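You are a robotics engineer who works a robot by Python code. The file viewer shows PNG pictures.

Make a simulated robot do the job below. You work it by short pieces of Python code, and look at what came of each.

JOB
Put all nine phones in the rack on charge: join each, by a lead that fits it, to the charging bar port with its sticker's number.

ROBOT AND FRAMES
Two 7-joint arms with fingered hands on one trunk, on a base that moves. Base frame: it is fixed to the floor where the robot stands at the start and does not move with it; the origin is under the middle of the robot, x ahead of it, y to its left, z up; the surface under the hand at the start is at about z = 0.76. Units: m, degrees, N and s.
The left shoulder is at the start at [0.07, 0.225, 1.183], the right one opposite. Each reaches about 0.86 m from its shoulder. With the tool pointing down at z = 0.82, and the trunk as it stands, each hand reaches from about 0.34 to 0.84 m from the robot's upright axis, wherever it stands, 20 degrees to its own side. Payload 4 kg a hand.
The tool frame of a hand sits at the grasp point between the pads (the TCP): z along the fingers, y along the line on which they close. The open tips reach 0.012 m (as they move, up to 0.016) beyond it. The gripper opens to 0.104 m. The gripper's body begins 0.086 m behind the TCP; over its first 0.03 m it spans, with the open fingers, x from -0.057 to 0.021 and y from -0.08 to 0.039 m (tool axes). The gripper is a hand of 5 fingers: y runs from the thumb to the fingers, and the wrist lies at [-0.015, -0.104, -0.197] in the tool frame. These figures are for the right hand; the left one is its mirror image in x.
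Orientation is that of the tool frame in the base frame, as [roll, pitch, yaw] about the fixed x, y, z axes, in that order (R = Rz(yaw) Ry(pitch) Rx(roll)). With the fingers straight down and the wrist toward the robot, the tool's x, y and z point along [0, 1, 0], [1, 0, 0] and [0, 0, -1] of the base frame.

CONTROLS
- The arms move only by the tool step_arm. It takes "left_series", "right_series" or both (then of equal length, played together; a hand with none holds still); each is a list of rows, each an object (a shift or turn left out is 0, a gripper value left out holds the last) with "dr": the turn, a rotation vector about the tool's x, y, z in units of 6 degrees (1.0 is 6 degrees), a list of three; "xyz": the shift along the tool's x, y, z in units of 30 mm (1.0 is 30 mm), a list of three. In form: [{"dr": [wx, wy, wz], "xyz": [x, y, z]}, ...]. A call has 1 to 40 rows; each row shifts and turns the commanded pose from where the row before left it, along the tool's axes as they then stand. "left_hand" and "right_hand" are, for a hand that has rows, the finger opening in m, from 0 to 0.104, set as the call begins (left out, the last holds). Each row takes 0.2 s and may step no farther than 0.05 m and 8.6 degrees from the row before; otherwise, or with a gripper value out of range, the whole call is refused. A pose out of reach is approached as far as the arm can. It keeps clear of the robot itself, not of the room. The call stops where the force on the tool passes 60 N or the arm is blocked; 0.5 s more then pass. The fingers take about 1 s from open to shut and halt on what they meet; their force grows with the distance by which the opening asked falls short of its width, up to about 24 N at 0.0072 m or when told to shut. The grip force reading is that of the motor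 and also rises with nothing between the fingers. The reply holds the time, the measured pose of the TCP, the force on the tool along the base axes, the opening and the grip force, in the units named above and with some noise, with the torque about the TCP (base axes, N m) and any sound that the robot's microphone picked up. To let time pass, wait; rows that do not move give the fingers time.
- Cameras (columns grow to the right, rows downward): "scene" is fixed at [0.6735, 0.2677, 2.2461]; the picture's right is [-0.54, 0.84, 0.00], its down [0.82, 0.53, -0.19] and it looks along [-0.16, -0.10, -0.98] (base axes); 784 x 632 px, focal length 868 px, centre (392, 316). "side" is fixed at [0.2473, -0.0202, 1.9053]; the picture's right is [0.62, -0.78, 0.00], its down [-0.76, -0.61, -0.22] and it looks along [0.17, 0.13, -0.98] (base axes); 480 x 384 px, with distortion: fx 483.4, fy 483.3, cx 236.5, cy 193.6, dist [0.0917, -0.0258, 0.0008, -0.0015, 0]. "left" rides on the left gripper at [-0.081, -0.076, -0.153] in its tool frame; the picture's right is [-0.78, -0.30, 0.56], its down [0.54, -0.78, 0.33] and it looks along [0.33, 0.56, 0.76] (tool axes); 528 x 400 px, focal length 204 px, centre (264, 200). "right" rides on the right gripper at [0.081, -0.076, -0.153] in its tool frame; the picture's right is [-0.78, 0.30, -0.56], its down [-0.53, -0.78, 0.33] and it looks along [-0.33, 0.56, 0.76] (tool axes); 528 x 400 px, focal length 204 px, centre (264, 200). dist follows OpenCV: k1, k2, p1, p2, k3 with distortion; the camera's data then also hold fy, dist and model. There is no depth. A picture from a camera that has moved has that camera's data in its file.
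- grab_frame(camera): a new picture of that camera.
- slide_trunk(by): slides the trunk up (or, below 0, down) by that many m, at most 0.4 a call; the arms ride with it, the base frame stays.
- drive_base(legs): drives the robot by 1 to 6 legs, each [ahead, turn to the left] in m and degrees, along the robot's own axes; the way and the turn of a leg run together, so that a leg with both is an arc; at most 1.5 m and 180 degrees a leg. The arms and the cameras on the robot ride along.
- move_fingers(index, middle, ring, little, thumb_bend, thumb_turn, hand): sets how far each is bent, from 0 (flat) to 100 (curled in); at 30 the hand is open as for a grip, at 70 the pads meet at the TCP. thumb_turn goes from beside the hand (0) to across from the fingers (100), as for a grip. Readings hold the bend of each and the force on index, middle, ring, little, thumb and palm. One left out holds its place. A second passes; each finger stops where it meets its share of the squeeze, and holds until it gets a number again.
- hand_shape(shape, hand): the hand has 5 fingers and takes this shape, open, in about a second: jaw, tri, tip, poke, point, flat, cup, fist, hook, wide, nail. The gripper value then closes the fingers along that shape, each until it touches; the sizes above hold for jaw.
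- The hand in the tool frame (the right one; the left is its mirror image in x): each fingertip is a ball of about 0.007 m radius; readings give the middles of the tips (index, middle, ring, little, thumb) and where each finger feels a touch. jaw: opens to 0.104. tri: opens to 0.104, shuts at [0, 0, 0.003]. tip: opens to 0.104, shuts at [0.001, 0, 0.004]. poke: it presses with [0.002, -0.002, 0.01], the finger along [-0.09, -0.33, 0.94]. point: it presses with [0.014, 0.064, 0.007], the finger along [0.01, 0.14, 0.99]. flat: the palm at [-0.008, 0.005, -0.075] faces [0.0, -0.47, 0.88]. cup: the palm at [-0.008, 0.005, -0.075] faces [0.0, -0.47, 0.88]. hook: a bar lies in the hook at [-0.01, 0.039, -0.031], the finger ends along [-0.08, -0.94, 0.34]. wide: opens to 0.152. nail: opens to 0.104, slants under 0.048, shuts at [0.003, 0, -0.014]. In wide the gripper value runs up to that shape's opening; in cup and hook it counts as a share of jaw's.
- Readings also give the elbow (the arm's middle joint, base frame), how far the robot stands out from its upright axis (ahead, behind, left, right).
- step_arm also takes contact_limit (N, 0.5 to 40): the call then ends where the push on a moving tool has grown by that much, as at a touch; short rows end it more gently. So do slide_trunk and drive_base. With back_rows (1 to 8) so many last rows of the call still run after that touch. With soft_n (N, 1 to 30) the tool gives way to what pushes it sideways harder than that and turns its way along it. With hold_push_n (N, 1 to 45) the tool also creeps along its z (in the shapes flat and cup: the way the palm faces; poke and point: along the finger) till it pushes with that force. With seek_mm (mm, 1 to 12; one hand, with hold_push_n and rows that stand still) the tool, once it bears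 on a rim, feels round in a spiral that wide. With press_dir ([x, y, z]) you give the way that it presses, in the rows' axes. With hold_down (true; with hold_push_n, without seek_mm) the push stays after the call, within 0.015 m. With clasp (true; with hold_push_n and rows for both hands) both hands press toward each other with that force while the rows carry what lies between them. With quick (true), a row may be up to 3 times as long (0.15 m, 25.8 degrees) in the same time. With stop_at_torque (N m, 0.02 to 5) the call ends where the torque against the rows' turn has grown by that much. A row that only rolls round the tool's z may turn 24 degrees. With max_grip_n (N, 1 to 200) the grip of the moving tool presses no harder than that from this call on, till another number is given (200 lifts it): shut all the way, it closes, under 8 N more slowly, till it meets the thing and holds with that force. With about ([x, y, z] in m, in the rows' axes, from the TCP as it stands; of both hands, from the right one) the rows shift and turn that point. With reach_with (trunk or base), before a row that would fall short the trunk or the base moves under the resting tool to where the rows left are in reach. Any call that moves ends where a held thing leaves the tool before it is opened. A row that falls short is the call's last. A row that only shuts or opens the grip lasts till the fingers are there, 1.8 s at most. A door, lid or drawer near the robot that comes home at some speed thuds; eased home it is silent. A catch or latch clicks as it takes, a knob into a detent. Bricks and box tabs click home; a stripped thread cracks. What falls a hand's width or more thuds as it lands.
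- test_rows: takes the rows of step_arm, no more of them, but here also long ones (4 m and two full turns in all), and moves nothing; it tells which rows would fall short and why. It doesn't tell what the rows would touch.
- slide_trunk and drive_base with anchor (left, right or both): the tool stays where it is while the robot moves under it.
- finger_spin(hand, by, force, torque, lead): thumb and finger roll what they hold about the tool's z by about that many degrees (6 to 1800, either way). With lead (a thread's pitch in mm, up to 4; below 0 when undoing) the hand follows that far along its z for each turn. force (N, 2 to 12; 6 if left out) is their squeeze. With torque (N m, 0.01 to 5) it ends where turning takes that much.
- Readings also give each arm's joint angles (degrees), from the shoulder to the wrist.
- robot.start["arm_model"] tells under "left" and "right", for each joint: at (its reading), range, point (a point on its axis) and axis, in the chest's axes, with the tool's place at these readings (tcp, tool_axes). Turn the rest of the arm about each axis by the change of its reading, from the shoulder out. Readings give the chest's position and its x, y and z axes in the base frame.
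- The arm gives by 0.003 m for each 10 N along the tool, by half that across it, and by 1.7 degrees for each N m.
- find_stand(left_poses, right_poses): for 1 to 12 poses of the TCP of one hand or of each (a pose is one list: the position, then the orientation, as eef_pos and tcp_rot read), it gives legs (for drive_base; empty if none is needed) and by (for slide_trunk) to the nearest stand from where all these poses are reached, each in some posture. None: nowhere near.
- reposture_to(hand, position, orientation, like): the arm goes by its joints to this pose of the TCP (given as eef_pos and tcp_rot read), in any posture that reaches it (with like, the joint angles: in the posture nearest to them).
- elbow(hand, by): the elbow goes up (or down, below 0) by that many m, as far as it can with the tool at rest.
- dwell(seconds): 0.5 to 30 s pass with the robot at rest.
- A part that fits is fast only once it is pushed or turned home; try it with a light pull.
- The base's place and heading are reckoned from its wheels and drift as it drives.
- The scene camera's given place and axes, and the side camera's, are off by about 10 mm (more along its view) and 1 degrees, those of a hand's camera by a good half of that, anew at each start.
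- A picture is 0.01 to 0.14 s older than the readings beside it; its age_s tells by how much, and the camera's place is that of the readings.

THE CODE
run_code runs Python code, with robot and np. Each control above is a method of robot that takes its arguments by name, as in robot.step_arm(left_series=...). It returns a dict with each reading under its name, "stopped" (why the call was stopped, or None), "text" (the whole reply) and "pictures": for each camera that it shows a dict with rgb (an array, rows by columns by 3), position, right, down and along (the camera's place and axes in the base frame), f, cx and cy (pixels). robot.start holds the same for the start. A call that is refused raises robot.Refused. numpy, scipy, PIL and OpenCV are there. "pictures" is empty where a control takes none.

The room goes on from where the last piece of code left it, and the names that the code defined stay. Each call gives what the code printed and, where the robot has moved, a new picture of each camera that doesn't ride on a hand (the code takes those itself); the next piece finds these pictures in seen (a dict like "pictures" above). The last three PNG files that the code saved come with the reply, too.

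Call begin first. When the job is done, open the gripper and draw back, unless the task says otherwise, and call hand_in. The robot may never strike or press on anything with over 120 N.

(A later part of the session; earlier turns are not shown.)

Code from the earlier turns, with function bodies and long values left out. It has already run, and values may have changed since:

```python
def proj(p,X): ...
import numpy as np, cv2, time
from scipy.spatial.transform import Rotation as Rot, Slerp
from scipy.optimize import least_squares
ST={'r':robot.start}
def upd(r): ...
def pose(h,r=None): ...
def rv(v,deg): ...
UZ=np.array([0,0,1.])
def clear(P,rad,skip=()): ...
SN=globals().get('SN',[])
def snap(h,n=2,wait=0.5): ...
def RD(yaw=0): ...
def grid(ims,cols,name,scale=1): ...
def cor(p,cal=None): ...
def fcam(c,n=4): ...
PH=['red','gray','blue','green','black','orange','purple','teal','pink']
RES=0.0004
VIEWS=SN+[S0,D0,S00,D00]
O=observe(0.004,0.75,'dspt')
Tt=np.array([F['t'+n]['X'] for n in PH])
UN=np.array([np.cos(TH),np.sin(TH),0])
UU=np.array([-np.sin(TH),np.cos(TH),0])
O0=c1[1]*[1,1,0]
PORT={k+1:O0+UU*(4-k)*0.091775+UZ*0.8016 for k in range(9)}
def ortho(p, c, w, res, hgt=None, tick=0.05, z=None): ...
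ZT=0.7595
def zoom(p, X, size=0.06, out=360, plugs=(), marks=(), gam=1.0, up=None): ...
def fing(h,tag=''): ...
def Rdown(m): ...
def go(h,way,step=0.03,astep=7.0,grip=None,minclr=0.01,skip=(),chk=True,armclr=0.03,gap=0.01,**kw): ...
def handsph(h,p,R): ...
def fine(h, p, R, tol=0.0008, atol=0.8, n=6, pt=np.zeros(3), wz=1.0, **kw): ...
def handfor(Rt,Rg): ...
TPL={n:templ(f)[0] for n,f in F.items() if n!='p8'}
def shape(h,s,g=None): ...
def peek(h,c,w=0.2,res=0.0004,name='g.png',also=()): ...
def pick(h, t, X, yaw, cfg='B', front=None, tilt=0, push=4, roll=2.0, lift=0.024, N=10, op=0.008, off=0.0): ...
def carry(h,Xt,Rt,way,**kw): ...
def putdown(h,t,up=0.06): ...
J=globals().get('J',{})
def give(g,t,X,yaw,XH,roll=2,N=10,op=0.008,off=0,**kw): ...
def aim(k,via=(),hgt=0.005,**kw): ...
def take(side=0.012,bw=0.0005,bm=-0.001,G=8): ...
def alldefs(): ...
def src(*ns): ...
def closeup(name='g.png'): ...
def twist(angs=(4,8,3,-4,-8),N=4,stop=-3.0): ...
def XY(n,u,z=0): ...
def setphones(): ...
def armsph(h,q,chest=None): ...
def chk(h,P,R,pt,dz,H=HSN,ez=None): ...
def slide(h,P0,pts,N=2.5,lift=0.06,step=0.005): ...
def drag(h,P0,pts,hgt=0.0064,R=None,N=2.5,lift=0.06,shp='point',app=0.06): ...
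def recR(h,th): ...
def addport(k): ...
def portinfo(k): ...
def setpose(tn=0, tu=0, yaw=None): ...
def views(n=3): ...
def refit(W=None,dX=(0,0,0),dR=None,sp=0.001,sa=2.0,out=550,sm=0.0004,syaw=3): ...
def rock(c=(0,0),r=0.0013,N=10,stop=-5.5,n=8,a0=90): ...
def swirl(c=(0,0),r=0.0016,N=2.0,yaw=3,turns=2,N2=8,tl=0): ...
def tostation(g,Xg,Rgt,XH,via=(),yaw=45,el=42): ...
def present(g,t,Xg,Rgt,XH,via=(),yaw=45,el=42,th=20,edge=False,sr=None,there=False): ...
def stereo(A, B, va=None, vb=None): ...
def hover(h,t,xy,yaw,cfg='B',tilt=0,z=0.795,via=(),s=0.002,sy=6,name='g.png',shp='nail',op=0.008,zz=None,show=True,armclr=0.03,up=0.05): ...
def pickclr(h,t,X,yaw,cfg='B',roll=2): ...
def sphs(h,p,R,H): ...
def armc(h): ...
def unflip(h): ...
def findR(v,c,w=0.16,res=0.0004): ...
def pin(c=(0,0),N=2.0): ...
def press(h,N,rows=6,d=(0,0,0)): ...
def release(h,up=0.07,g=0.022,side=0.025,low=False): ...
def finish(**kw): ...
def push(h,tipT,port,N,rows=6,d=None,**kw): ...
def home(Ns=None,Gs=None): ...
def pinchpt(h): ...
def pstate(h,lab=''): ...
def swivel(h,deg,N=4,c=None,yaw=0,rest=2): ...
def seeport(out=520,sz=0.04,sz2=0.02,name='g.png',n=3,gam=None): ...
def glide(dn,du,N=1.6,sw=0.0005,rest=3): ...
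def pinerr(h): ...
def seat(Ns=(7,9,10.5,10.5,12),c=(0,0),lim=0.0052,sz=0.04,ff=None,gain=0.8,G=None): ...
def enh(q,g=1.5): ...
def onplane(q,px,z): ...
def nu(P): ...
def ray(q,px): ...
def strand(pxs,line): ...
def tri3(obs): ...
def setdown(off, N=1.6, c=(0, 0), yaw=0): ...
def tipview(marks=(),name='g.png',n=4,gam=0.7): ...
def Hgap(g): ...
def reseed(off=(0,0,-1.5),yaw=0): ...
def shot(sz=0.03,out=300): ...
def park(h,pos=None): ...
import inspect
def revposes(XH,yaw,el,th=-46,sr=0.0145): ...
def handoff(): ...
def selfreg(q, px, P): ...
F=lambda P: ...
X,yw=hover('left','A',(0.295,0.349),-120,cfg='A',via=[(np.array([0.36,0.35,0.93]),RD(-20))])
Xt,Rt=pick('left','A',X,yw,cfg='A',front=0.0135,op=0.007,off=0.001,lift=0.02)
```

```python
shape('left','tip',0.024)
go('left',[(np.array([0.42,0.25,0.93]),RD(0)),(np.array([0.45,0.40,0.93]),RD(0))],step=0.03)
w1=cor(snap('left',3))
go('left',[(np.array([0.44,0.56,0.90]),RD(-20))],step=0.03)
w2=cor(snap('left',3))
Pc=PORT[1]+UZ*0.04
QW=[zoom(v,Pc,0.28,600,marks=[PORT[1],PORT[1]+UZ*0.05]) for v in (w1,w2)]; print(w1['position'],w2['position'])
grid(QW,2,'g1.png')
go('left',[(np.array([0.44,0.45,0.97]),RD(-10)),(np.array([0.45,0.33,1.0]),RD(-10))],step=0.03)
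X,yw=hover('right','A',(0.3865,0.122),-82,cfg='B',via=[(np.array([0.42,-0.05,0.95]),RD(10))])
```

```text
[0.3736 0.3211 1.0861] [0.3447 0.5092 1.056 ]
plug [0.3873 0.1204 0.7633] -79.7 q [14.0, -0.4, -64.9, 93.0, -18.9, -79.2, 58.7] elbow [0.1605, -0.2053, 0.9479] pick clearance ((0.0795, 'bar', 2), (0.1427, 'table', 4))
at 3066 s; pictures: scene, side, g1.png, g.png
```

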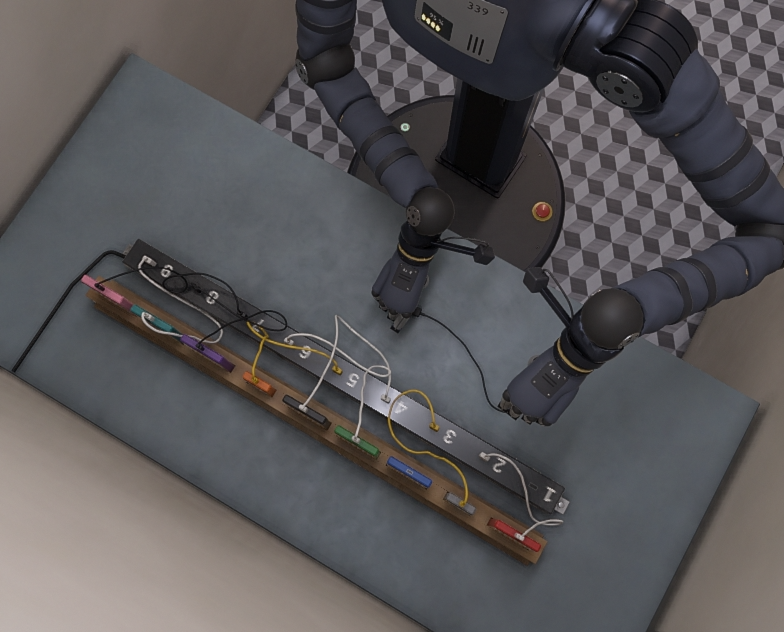

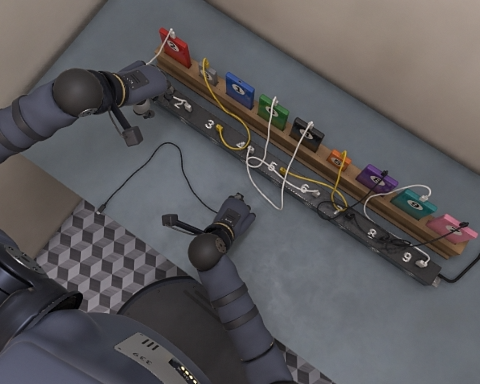

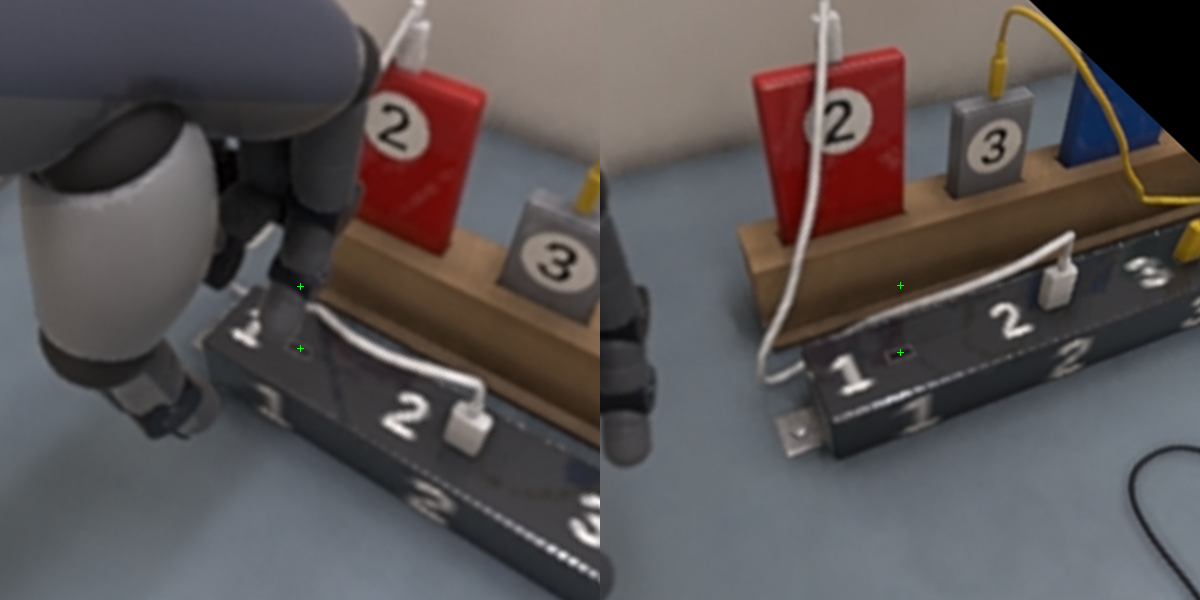

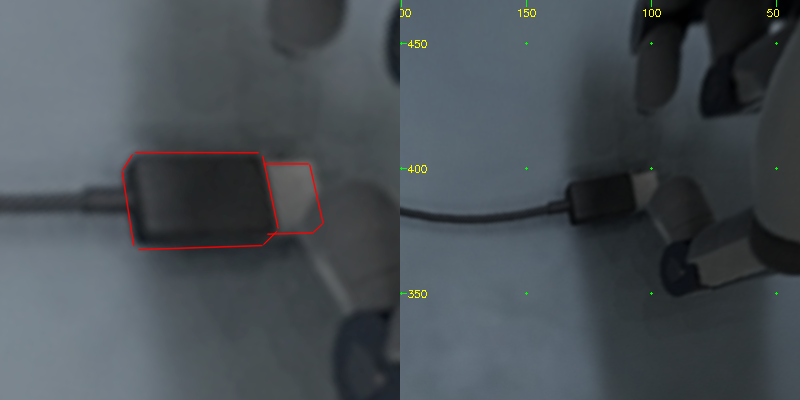

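```python
give('right','A',X,yw,(0.45,0.04,0.96),th=14,yaw=40)
```

```text
Traceback (most recent call last):
  File "code374", line 1, in <module>
    give('right','A',X,yw,(0.45,0.04,0.96),th=14,yaw=40)
    ~~~~^^^^^^^^^^^^^^^^^^^^^^^^^^^^^^^^^^^^^^^^^^^^^^^^
TypeError: give() got multiple values for argument 'yaw'
at 3066 s; pictures: none, as the robot has not moved
```

```python
give('right','A',X,yw,(0.45,0.04,0.96),th=14)
```

```text
down: along -0.6 across 0.4 tip heights [7.9 9. ] [0.8, 0.1, 0.0, 0.0, 3.6, 0.0]
shut: heights [7.9 9.1] 0.0127 [10.9, 0.0, 0.0, 0.1, 9.0, 0.0] None
lift None 0.0119 [8.0, 0.0, 0.1, 0.0, 7.8, 0.0]
 t 3078.2 gap 0.0119 ff [7.9, 0.0, 0.0, 0.1, 7.9, 0.1] F [-0.6, 0.0, 0.3] tips [0.0025, 0.0131, -0.0141] [0.002, -0.0143, -0.0148] touch [[0.0009, 0.0078, -0.0109], None, None, None, [0.0005, -0.0078, -0.0125]] pos [0.4494, 0.0422, 0.9459] stop None []
fit shift [0.8 1.1 2. ] [-0.6  0.3 -0.4] receiver sees it off by [-0.  -0.7  0. ]
at 3078 s; pictures: scene, side, g.png
```

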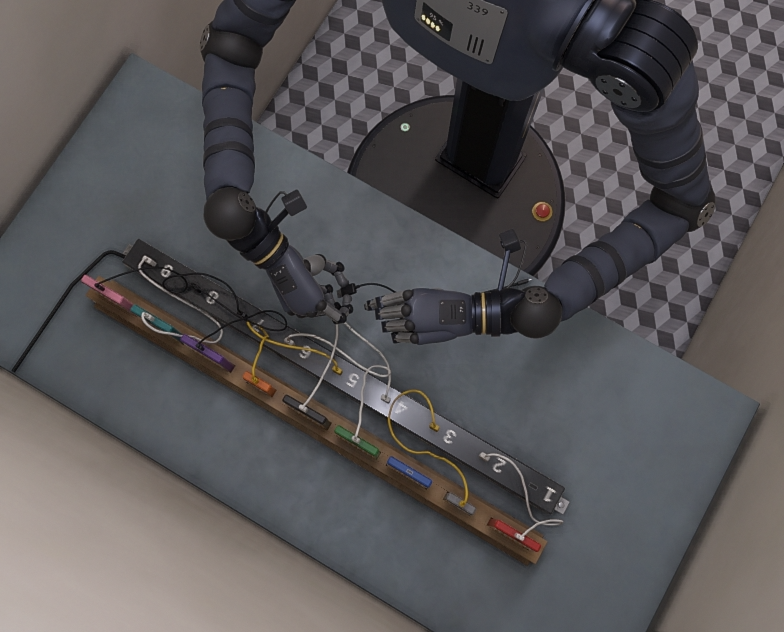

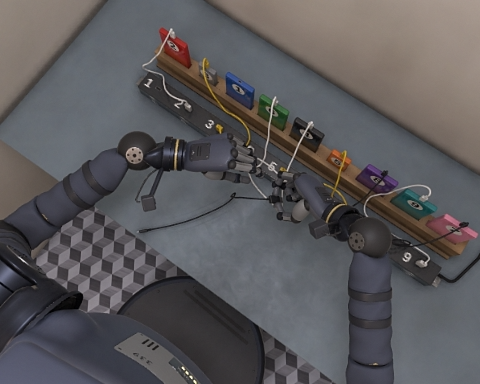

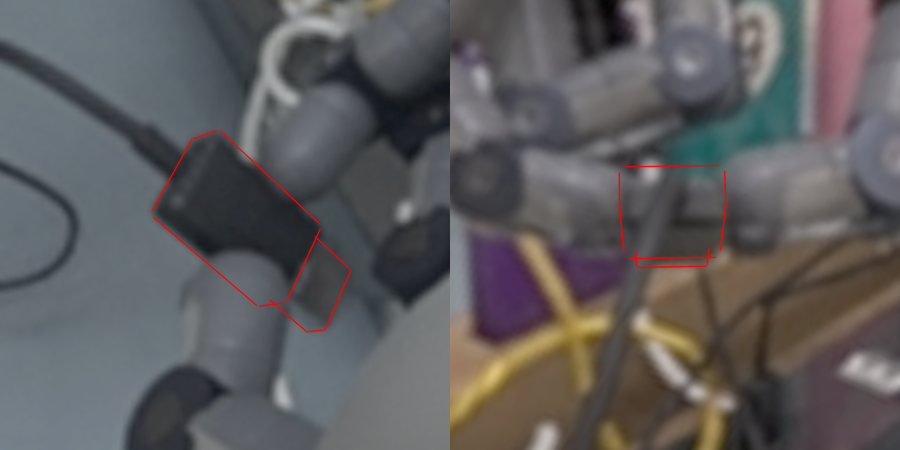

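```python
take()
aim(1,via=[(0.44,0.25,0.95),(0.46,0.41,0.90),(0.50,0.44,0.86)],hgt=0.005,dirn=[-1,-0.65,0.45],D=(0.17,0.2,0.23,0.27,0.3),zmin=0.84)
print(ST['r']['left_joint angles'],ST['r']['right_joint angles']); fing('left')
```

```text
receiver off (a,w,m) [ 0.1 -0.3  0.8] [0.1, 0.1, 0.0, 0.0, 0.0, 0.0]
shut t 3084.5 gap 0.0 ff [12.2, 0.0, 0.1, 0.0, 11.5, 0.1] F [-0.7, 0.6, -0.3] tips [-0.004, 0.0044, 0.0049] [0.0012, -0.0113, 0.0033] touch [[-0.0038, 0.0012, 0.0062], None, None, None, [-0.0004, -0.0071, 0.0036]] pos [0.447, 0.045, 0.9631] stop None []
t 3089.6 touch-ball idx [ 2.3 -3.   1.2] th [-2.2  3.5 -0. ] centres apart 16.2 mid touch [-0.4 -3.1  4.8] N 10.8
centre-pinch (a,w,m) [3.6 0.7 0.3]
elbow [0.1303, 0.4099, 0.9978]
obs: right hand would fall short: row 20, 21 (row 20: the arm would meet the robot's body; short by 0.011 m and 0.0 degrees; the last pose is in reach with
obs: right hand would fall short: row 26 (row 26: the arm would meet the robot's body; short by 0.024 m and 0.0 degrees; the last pose is in reach with the
Traceback (most recent call last):
  File "code376", line 2, in <module>
    aim(1,via=[(0.44,0.25,0.95),(0.46,0.41,0.90),(0.50,0.44,0.86)],hgt=0.005,dirn=[-1,-0.65,0.45],D=(0.17,0.2,0.23,0.27,0.3),zmin=0.84)
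    ~~~^^^^^^^^^^^^^^^^^^^^^^^^^^^^^^^^^^^^^^^^^^^^^^^^^^^^^^^^^^^^^^^^^^^^^^^^^^^^^^^^^^^^^^^^^^^^^^^^^^^^^^^^^^^^^^^^^^^^^^^^^^^^^^^^
TypeError: 'function' object is not subscriptable
at 3103 s; pictures: scene, side, g0.png
```

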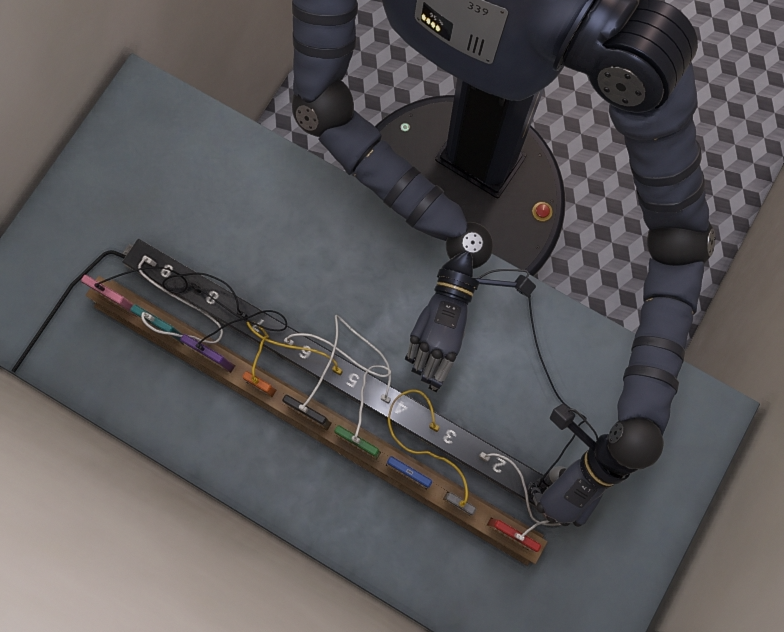

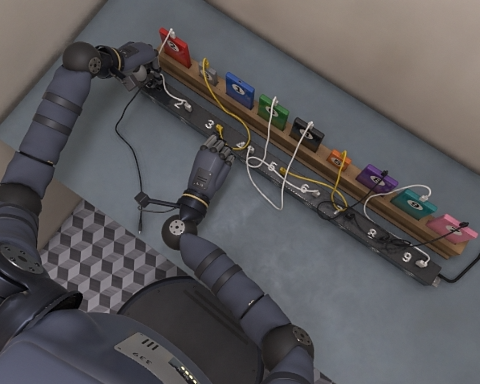

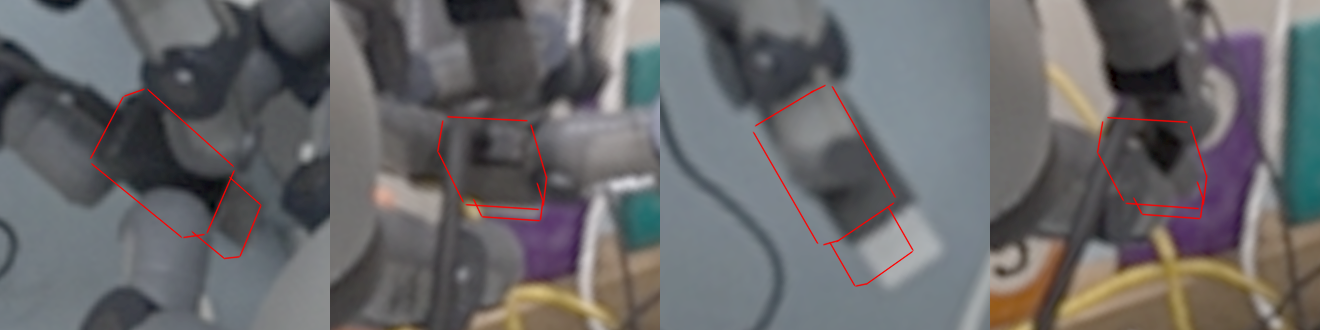

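```python
import glob,re,traceback
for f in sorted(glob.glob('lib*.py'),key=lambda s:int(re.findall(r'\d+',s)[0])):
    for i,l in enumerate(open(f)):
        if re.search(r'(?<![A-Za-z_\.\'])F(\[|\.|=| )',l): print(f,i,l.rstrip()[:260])
for n in ['views','regto','reg','portinfo','showport','templ','match','cor']: src(n)
import os; print(os.listdir('.'))
```

```text
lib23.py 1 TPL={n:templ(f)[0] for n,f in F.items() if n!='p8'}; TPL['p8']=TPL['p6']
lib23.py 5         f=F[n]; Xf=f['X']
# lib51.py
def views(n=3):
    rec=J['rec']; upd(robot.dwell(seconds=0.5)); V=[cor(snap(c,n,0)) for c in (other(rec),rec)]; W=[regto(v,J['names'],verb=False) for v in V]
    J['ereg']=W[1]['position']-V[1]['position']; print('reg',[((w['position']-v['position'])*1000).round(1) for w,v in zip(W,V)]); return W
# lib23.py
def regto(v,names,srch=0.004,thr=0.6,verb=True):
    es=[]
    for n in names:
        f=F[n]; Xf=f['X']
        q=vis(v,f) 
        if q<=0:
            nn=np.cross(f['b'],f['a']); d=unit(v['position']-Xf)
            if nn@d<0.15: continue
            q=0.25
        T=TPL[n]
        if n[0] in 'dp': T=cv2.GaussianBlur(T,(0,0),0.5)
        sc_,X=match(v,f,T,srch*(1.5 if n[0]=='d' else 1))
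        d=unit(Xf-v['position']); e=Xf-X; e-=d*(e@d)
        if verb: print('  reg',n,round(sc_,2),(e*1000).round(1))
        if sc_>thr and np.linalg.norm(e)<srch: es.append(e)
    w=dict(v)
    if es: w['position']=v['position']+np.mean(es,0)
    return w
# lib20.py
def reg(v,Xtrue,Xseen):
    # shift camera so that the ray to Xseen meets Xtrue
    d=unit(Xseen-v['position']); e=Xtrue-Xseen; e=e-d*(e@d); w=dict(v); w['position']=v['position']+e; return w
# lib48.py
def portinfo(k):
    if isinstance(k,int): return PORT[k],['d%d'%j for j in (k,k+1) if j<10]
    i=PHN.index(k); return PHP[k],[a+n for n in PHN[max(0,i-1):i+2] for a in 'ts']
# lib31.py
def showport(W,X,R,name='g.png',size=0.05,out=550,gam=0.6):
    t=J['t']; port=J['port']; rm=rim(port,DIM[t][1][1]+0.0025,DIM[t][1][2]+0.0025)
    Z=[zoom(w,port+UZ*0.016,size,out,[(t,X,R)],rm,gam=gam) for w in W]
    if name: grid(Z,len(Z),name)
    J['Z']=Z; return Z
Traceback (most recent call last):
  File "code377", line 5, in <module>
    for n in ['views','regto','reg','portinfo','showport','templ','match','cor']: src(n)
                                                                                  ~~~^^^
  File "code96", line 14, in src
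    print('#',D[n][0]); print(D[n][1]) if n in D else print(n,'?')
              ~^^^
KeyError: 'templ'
at 3103 s; pictures: none, as the robot has not moved
```

```python
import gc,linecache,os
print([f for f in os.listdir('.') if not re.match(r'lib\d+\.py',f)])
c=[o for o in gc.get_objects() if isinstance(o,dict) and 'X' in o and 'a' in o and 'b' in o and len(o)<20]; print(len(c)); 
for o in c[:3]: print({k:(v if np.size(v)<5 else type(v)) for k,v in o.items() if not isinstance(v,(list,dict))},list(o))
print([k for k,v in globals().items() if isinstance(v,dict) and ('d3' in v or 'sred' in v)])
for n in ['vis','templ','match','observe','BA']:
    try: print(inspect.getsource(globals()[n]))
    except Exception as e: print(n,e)
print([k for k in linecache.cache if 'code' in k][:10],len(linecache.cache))
```

```text
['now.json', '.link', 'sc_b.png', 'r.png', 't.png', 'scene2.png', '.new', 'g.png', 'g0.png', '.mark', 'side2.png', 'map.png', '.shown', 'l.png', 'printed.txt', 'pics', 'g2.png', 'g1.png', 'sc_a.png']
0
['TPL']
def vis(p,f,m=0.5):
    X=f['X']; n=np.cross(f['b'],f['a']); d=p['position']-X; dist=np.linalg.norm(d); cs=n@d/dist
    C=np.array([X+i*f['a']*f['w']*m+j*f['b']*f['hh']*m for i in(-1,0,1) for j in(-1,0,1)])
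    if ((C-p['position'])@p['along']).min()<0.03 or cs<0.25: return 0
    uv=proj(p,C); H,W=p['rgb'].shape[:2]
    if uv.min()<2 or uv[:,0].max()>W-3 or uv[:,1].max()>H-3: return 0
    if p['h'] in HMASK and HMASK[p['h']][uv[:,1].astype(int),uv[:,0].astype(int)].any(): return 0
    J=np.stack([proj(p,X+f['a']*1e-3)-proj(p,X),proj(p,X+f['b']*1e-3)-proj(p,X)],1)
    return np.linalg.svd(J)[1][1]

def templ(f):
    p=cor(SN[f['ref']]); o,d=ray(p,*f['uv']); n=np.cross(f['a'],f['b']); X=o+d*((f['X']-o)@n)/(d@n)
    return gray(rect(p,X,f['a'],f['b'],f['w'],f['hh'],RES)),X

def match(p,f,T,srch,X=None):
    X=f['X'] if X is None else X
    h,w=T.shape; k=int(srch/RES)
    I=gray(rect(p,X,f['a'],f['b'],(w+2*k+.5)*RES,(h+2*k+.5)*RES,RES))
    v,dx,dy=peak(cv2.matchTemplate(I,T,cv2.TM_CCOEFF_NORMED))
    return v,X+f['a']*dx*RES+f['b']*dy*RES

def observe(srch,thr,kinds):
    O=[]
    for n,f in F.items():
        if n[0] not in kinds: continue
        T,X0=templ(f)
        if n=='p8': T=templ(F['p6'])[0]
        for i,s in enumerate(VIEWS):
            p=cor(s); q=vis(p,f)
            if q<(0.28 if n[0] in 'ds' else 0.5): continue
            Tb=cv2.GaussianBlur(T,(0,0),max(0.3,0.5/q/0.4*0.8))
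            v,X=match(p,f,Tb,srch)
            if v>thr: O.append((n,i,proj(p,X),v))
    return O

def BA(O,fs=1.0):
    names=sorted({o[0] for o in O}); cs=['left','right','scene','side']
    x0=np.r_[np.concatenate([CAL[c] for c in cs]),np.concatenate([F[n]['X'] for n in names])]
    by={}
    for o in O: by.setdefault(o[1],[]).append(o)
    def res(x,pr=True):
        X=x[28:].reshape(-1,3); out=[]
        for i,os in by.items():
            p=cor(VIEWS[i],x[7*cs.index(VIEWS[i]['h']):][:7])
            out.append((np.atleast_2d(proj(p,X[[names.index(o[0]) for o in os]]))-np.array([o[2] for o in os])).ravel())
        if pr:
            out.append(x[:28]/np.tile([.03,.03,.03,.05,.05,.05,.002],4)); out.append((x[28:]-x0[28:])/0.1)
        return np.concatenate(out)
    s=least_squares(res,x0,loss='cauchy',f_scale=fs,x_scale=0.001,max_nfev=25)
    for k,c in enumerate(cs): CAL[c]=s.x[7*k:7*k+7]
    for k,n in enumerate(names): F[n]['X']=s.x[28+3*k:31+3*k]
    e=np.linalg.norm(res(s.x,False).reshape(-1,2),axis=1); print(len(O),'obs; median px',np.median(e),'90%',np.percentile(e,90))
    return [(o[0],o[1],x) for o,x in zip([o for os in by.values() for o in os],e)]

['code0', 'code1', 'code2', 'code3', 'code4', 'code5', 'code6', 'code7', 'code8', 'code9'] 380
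at 3103 s; pictures: none, as the robot has not moved
```

```python
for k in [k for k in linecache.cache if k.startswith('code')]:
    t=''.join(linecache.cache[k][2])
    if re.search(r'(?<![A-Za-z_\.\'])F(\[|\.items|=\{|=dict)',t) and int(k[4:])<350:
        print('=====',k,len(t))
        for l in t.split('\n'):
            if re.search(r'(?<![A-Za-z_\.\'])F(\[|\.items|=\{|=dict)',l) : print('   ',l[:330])
print({k:v.shape for k,v in TPL.items()},RES,len(SN),len(VIEWS))
```

```text
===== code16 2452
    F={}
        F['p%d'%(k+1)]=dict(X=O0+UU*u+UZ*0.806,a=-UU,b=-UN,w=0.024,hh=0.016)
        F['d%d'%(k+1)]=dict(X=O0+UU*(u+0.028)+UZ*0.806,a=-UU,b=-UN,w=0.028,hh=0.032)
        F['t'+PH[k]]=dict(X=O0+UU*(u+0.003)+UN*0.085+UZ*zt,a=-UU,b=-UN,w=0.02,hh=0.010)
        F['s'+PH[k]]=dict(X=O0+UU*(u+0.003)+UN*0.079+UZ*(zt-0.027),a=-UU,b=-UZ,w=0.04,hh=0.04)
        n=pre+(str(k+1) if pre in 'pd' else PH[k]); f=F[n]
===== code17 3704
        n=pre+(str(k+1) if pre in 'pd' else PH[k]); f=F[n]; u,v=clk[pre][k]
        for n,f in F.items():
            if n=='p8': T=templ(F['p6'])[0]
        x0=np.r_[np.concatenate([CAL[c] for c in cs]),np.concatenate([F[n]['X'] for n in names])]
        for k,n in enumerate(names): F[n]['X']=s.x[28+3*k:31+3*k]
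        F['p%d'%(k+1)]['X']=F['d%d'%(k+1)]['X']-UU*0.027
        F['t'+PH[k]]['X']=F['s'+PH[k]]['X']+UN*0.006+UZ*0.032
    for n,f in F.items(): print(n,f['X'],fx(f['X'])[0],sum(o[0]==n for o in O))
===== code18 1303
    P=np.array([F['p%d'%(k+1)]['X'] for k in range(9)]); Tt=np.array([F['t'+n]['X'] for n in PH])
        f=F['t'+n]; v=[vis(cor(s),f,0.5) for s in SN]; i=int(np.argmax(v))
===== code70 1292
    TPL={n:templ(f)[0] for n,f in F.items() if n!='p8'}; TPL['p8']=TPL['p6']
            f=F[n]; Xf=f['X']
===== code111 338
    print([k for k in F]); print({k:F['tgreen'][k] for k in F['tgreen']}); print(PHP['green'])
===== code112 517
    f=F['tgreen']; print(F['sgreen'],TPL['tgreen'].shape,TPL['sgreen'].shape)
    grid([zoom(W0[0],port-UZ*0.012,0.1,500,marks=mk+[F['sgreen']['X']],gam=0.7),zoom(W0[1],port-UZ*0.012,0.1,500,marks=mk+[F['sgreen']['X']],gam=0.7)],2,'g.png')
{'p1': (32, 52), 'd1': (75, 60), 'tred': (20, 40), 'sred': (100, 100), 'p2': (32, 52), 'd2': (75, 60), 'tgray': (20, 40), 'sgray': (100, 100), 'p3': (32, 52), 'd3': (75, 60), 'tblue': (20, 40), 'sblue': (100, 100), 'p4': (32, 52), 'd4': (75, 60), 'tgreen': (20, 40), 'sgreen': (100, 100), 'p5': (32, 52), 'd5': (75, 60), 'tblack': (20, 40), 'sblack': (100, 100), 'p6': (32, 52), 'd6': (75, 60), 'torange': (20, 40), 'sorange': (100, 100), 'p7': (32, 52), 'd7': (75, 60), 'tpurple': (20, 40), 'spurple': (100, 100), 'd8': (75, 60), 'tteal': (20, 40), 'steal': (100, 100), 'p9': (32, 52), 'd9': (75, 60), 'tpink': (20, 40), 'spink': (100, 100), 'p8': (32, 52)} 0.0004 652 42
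at 3103 s; pictures: none, as the robot has not moved
```

```python
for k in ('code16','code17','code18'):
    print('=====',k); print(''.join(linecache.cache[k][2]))
for n in ('P','Tt','O','O0','PH','PHN','clk','names'):
    v=globals().get(n); print(n,type(v),np.shape(v) if isinstance(v,np.ndarray) else (len(v) if hasattr(v,'__len__') else ''))
print(O0)
```

```text
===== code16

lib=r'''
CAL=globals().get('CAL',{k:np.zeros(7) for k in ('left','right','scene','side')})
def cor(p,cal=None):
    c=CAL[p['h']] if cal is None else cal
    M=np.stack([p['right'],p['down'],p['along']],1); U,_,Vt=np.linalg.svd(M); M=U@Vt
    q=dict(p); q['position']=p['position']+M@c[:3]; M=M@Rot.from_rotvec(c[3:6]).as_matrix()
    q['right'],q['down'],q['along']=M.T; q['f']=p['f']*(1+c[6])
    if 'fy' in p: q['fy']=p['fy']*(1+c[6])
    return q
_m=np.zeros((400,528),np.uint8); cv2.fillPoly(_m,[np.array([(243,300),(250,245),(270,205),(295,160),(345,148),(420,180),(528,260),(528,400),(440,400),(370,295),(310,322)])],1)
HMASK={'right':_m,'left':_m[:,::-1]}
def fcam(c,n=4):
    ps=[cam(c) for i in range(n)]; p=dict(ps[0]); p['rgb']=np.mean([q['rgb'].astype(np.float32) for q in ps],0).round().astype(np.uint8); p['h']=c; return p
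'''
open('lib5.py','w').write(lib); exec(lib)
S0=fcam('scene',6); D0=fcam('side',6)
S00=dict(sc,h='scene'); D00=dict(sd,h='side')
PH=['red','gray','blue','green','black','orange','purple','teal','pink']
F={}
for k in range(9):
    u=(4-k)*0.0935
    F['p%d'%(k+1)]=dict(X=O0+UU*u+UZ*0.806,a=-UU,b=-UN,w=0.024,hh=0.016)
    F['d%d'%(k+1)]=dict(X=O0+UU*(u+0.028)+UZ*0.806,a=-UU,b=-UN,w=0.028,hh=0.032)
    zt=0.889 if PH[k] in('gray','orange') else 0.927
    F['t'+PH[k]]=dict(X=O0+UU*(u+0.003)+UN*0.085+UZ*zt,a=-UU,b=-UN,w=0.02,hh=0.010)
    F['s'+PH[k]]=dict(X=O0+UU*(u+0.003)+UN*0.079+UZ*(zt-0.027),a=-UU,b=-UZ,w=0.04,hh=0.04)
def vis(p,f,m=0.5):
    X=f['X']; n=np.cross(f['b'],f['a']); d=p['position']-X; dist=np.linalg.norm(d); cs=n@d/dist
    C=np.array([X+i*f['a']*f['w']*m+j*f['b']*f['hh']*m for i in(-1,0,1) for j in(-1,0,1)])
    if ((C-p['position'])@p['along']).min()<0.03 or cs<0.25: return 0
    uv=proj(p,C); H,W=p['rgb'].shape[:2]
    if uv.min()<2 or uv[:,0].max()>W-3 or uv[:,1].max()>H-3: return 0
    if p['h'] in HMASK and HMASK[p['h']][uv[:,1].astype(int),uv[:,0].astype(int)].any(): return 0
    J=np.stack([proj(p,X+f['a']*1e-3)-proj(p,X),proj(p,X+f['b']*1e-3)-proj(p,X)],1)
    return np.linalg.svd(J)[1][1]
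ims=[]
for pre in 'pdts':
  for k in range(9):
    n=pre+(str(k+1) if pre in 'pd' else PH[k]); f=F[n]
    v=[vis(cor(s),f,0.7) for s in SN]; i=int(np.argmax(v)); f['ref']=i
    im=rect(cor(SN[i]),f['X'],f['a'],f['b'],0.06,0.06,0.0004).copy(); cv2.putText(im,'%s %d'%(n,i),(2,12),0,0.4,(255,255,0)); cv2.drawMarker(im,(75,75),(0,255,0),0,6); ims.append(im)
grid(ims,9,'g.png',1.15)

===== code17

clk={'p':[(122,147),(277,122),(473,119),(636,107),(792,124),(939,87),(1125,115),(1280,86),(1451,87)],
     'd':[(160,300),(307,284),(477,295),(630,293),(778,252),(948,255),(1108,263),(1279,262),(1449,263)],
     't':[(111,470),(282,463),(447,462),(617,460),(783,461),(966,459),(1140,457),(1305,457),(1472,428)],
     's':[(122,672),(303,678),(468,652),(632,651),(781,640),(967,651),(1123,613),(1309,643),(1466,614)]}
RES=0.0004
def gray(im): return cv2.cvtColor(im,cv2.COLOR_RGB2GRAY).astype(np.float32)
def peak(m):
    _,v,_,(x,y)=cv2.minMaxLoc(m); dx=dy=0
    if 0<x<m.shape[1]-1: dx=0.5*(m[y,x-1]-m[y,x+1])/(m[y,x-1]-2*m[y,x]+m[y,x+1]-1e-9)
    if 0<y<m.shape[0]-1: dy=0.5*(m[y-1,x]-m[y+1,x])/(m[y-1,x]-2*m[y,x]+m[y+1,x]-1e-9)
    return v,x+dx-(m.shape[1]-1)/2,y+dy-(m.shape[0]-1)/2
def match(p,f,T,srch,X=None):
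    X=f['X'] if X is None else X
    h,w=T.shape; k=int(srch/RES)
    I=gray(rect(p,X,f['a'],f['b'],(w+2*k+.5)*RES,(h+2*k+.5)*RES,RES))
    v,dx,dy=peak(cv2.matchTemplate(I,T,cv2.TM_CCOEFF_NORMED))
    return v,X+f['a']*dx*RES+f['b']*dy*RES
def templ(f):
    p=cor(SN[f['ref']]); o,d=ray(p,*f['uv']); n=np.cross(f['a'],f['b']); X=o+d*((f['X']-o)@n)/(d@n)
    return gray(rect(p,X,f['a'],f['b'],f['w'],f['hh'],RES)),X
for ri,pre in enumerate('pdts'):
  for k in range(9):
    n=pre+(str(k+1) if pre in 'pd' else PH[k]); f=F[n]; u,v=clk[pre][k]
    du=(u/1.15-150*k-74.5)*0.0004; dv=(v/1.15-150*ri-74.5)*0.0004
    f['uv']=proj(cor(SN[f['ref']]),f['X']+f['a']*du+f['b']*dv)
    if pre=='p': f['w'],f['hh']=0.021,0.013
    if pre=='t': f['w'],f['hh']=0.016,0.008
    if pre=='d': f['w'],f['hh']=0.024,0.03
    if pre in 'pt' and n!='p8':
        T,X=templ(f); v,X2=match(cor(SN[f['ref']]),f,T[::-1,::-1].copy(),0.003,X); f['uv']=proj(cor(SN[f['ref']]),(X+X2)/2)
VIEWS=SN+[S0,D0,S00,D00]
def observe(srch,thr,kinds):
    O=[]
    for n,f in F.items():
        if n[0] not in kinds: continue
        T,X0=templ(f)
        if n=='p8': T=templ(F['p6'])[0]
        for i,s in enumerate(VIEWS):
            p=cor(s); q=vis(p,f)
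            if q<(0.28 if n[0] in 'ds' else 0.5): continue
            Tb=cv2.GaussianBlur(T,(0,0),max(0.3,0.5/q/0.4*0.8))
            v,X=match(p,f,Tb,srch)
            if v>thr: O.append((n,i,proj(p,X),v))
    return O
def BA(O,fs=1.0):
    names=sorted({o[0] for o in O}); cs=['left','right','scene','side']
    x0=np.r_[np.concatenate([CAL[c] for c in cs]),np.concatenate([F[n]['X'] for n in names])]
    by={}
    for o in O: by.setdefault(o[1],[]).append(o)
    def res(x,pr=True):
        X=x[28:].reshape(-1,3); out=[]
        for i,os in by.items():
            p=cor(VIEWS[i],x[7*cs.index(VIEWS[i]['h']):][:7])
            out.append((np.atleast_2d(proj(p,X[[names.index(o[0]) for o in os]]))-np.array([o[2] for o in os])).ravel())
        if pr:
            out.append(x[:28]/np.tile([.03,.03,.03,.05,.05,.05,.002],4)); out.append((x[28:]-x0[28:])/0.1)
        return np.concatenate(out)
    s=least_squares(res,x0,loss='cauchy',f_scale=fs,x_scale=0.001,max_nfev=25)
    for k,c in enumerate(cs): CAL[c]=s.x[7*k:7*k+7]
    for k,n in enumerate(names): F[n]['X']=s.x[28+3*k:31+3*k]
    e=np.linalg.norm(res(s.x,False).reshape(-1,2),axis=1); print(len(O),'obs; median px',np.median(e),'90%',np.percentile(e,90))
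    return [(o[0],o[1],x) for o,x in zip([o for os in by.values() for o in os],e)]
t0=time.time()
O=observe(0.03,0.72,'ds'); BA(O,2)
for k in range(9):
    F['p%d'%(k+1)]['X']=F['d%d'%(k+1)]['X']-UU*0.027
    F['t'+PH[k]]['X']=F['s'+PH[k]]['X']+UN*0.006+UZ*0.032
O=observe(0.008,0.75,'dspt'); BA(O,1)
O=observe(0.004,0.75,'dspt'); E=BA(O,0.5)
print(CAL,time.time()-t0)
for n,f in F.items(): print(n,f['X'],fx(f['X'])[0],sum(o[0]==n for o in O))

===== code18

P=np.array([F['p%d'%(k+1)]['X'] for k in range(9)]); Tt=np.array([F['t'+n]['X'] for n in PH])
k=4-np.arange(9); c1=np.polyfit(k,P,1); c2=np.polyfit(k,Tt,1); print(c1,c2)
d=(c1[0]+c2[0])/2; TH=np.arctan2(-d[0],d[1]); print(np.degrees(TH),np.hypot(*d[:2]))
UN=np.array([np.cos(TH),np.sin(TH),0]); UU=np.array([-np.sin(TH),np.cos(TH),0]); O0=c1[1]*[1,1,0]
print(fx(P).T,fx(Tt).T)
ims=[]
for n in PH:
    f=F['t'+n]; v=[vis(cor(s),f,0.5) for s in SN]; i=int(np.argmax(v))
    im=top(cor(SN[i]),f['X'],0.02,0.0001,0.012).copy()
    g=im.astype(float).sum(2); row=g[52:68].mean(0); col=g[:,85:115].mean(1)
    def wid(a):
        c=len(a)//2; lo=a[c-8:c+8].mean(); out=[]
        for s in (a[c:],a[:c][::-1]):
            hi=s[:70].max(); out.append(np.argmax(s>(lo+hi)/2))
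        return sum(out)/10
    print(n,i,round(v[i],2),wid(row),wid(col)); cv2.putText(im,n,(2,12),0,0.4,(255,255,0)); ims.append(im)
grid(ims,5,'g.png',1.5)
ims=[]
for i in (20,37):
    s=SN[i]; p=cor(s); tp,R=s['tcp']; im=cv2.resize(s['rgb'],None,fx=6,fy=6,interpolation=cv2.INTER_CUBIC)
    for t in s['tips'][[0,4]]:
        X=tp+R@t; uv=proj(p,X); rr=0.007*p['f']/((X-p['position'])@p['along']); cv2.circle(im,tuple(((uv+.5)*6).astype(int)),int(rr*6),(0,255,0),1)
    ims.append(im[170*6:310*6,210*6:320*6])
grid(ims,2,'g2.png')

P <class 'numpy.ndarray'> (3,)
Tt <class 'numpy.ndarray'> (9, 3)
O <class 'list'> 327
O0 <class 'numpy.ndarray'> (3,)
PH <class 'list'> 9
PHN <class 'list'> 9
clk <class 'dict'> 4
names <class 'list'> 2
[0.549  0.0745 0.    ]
at 3103 s; pictures: none, as the robot has not moved
```

```python
F={}
for n in TPL:
    ob=[o for o in O if o[0]==n]
    if len(ob)<2: print('few',n); continue
    cv_=[cor(VIEWS[o[1]]) for o in ob]; x0,_=tri3([(q,o[2]) for q,o in zip(cv_,ob)])
    s=least_squares(lambda x:np.concatenate([proj(q,x)-o[2] for q,o in zip(cv_,ob)]),x0,loss='cauchy',f_scale=0.5,x_scale=0.001)
    wh={'p':(0.021,0.013),'t':(0.016,0.008),'d':(0.024,0.03),'s':(0.04,0.04)}[n[0]]
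    F[n]=dict(X=s.x,a=-UU,b=-UZ if n[0]=='s' else -UN,w=wh[0],hh=wh[1])
print(np.abs(np.array([F['t'+n]['X'] for n in PH])-Tt).max(1)*1000)
print([((F['p%d'%k]['X']-PORT[k])*1000).round(1) for k in (1,2,3,4,5)])
FBACK=dict(F)
refit(); fing('left')
```

```text
[0.     0.     0.     0.     0.     0.     0.     0.     0.0001]
[array([ 0. ,  0.3, -0.2]), array([-0. , -0.1, -0.2]), array([ 0.3, -0.5, -0.7]), array([-0.1, -0.1,  0.4]), array([0. , 0.1, 0. ])]
reg [array([ 1. , -0.8,  0.9]), array([-0. , -0.4,  0. ])]
t 3104.0 touch-ball idx [ 2.3 -3.6  0.1] th [-3.2  4.  -0.7] centres apart 18.0 mid touch [-0.  -3.7  4.2] N 11.0
tilt n -1.8 u -1.1 yaw -0.2 tip err [-1.4  0.2  5.1] centre-pinch (a,w,m) [ 3.5  0.6 -0.3]
fit moved [ 0.4  0.5 -0.5] [ 0.5  1.7 -0.9] tips [-0.0044  0.0037  0.0041] [ 0.0052 -0.0115  0.0049] 11.0
 t 3104.0 gap 0.0 ff [11.0, 0.1, 0.1, 0.1, 11.0, 0.0] F [-0.2, 0.2, -0.6] tips [-0.0044, 0.0037, 0.0041] [0.0052, -0.0115, 0.0049] touch [[-0.002, -0.0002, 0.004], None, None, None, [0.002, -0.0076, 0.0041]] pos [0.5335, 0.4422, 0.8367] stop None []
at 3104 s; pictures: scene, side, g.png
```

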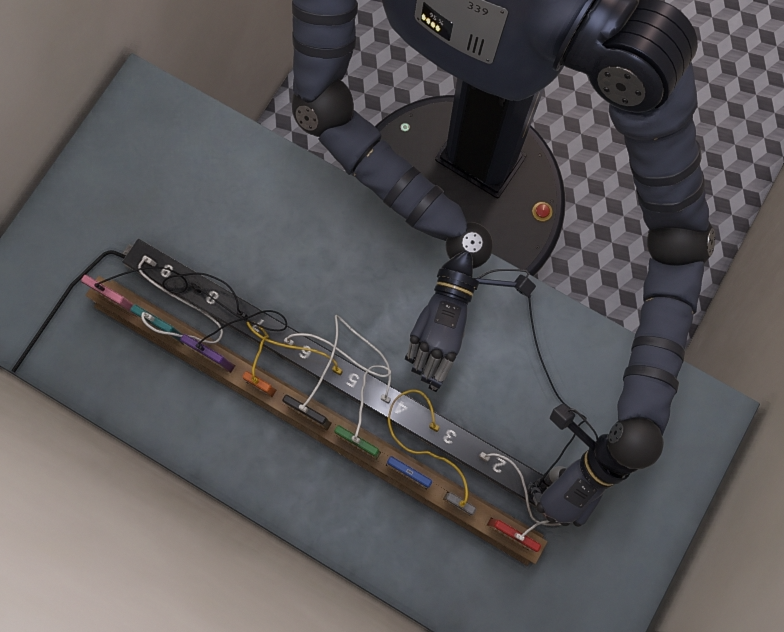

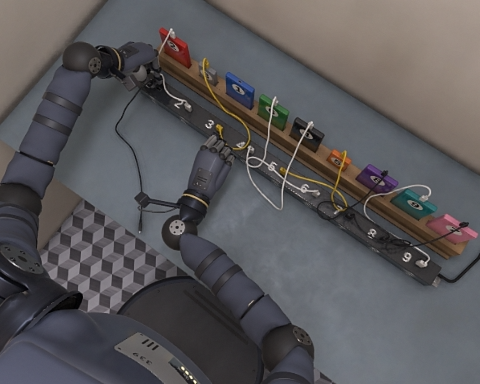

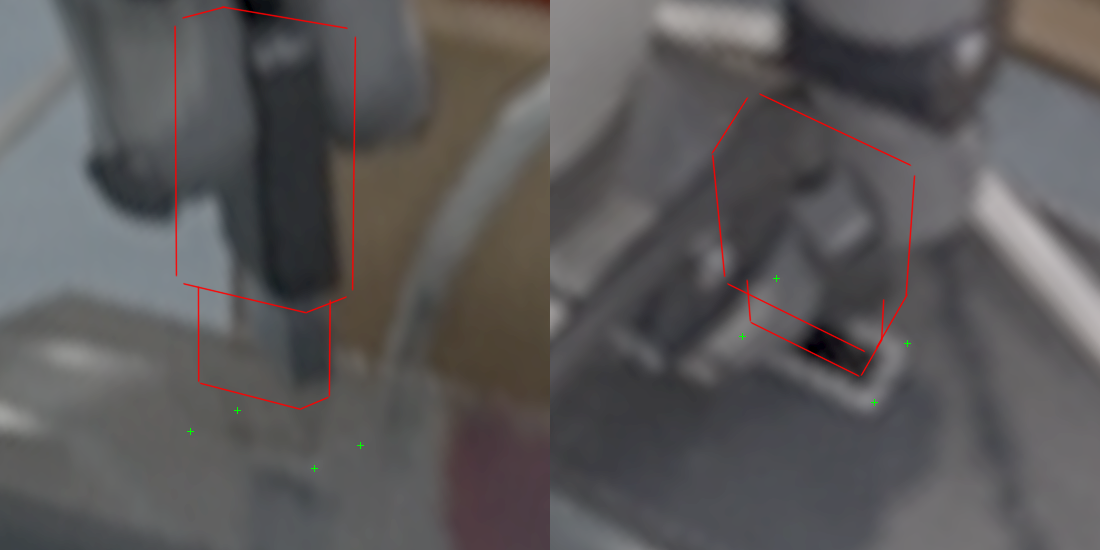

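```python
pstate('left'); W=J['W']
refit(W,dR=rv(UZ,-28),syaw=6,sp=0.0015,sa=3)
```

```text
pinch [-0.3  0.2 30.6] lineyaw -30.5 lean -14.1 F [-0.1  0.4 -0. ] ff 11.0 11.0 dx -9.6 dy 15.2  
tilt n -2.9 u -2.3 yaw -28.0 tip err [-1.  -1.   6.6] centre-pinch (a,w,m) [2.1 0.1 0.6]
fit moved [-1.4 -0.3  0.2] [-0.1 -0.3 -2.3] tips [-0.0044  0.0037  0.0041] [ 0.0052 -0.0115  0.0049] 11.0
at 3104 s; pictures: g.png
```

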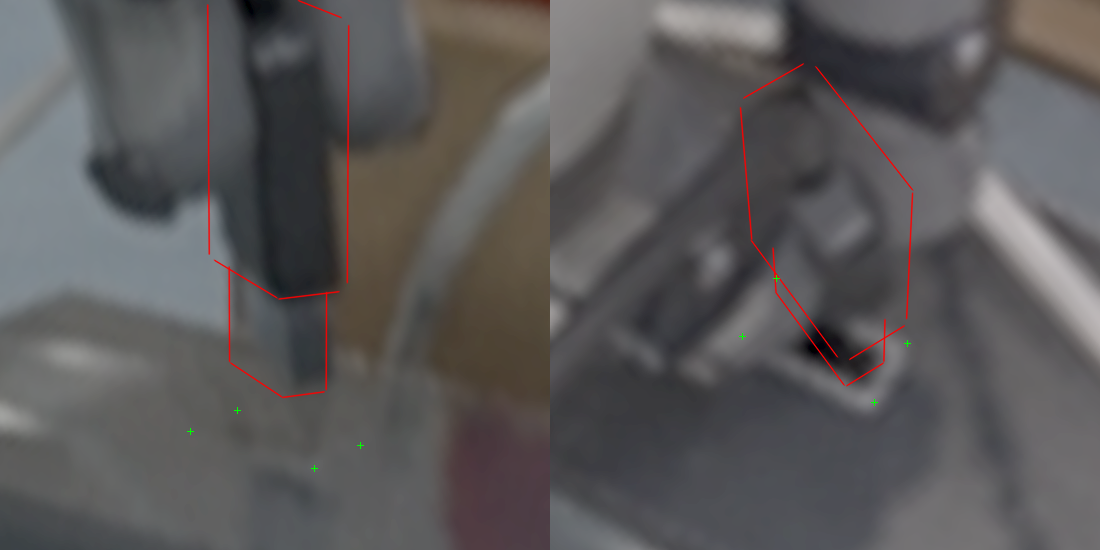

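```python
for G_ in (6,4.5):
    r=upd(robot.step_arm(left_series=[{}]*5,max_grip_n=G_)); pstate('left',G_); print(r['left_finger_gap'],r['left_bend'])
    if r['left_finger forces'][0]<6.5: break
q=tipview()
```

```text
6 pinch [-1.5  2.4 30.6] lineyaw -30.6 lean -14.1 F [-0.1  0.1  0.1] ff 12.4 12.2 dx -9.2 dy 14.7  
0.0 [70.0, 100.0, 100.0, 100.0, 70.0, 100.0]
4.5 pinch [-2.4  2.2 30.6] lineyaw -32.2 lean -14.1 F [-0.  -0.1 -0.2] ff 11.1 10.5 dx -8.5 dy 12.4  
0.0 [70.0, 100.0, 100.0, 100.0, 70.0, 100.0]
at 3106 s; pictures: scene, side, g.png
```

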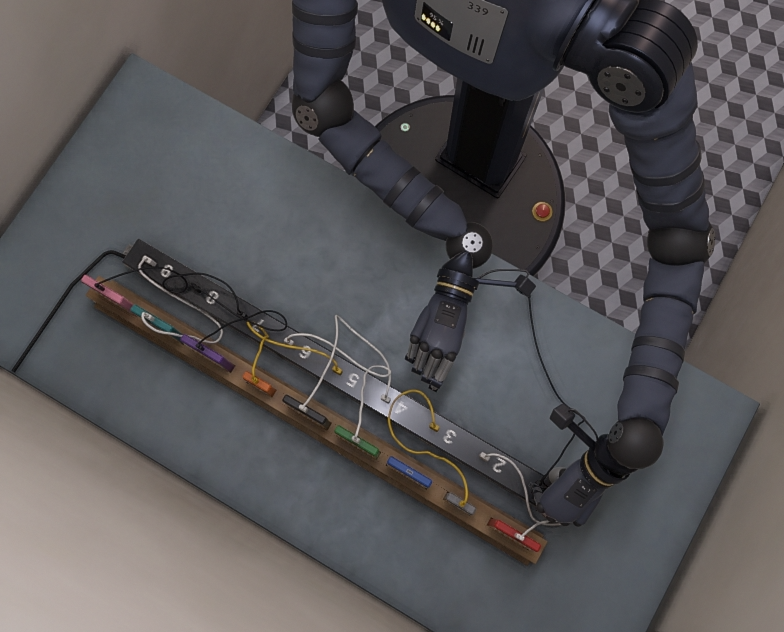

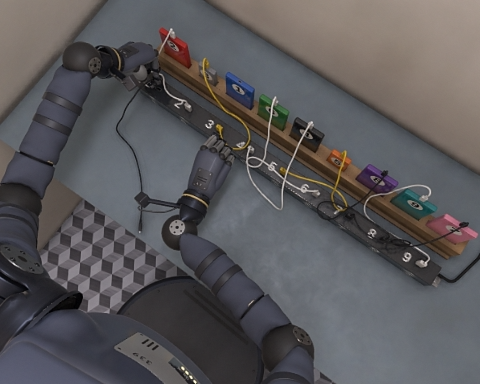

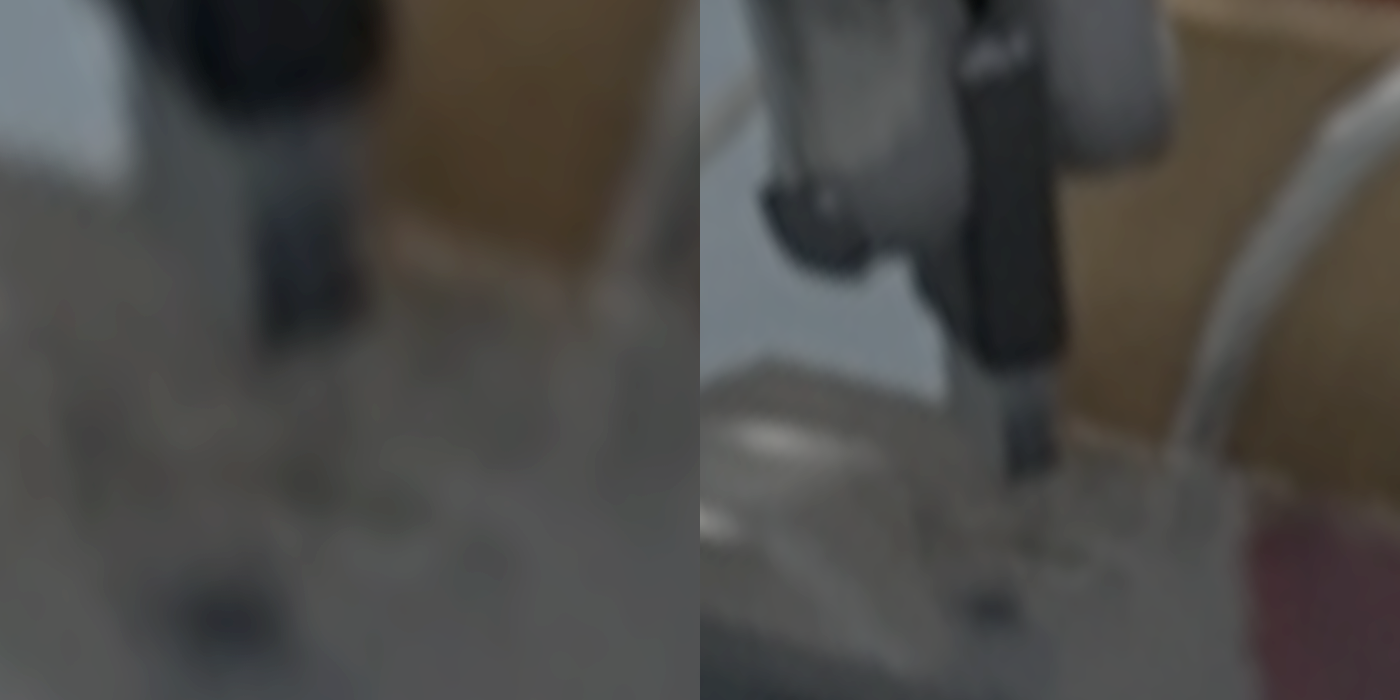

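```python
h='left'
refit(dX=(-0.001,0.001,0),dR=rv(UZ,-3),syaw=4,sp=0.0015,sa=3,out=400); Z0=J['Z']
R0=handfor(J['Rt'],Rdown(UN*np.sign(J['Rt'][1,2])))
print(clear(*handsph(h,J['port']-UZ*0.0095-R0@J['tipT'],R0),('bar',)))
p,R=pose(h); T0=p+R@J['tipT']; way=[]
sl=Slerp([0,1],Rot.from_matrix([R,R0]))
for s in np.linspace(0,1,7)[1:]:
    Rs=sl(s).as_matrix(); way.append((J['port']+UZ*0.007-Rs@J['tipT'],Rs))
go(h,way,step=0.005,astep=4,minclr=0.0,gap=0.0,skip=('bar',))
fine(h,J['port']+UZ*0.005,R0,0.0008,pt=J['tipT'],n=3); pstate(h)
refit(syaw=4,sp=0.001,sa=3,out=500); grid(Z0+J['Z'],2,'g.png')
```

```text
reg [array([ 1. , -0.9,  0.8]), array([-0.1, -0.5,  0. ])]
t 3107.4 touch-ball idx [ 1.8 -3.8 -0.6] th [-1.5  2.9 -0.7] centres apart 15.6 mid touch [ 2.7 -6.   3.5] N 11.1
tilt n -1.2 u -4.6 yaw -33.3 tip err [-2.8  0.7  7.2] centre-pinch (a,w,m) [ 1.2 -0.2 -0.6]
fit moved [-0.6  0.6  0.1] [ 2.4 -2.9 -1.1] tips [-0.0013  0.0017  0.0038] [ 0.0067 -0.0122  0.0046] 11.1
(0.0217, 'rack', 2)
 pinch [ 1.   0.6 28.4] lineyaw 2.5 lean -7.1 F [0.6 0.4 0. ] ff 11.1 10.3 dx -7.6 dy 12.3  
reg [array([ 1. , -0.9,  0.8]), array([-0.2,  0.9,  0.1])]
t 3113.0 touch-ball idx [ 1.6 -3.2 -0.8] th [-0.9  1.7  0.3] centres apart 14.5 mid touch [ 2.8 -5.2  3.8] N 11.1
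tilt n -1.4 u 5.3 yaw -2.6 tip err [-0.8  3.4  5.1] centre-pinch (a,w,m) [ 1.7  0.6 -1.4]
fit moved [ 0.2  1.3 -0.4] [2.4 1.5 5.2] tips [-0.0013  0.0017  0.0038] [ 0.0063 -0.0106  0.0043] 11.0
at 3113 s; pictures: scene, side, g.png
```

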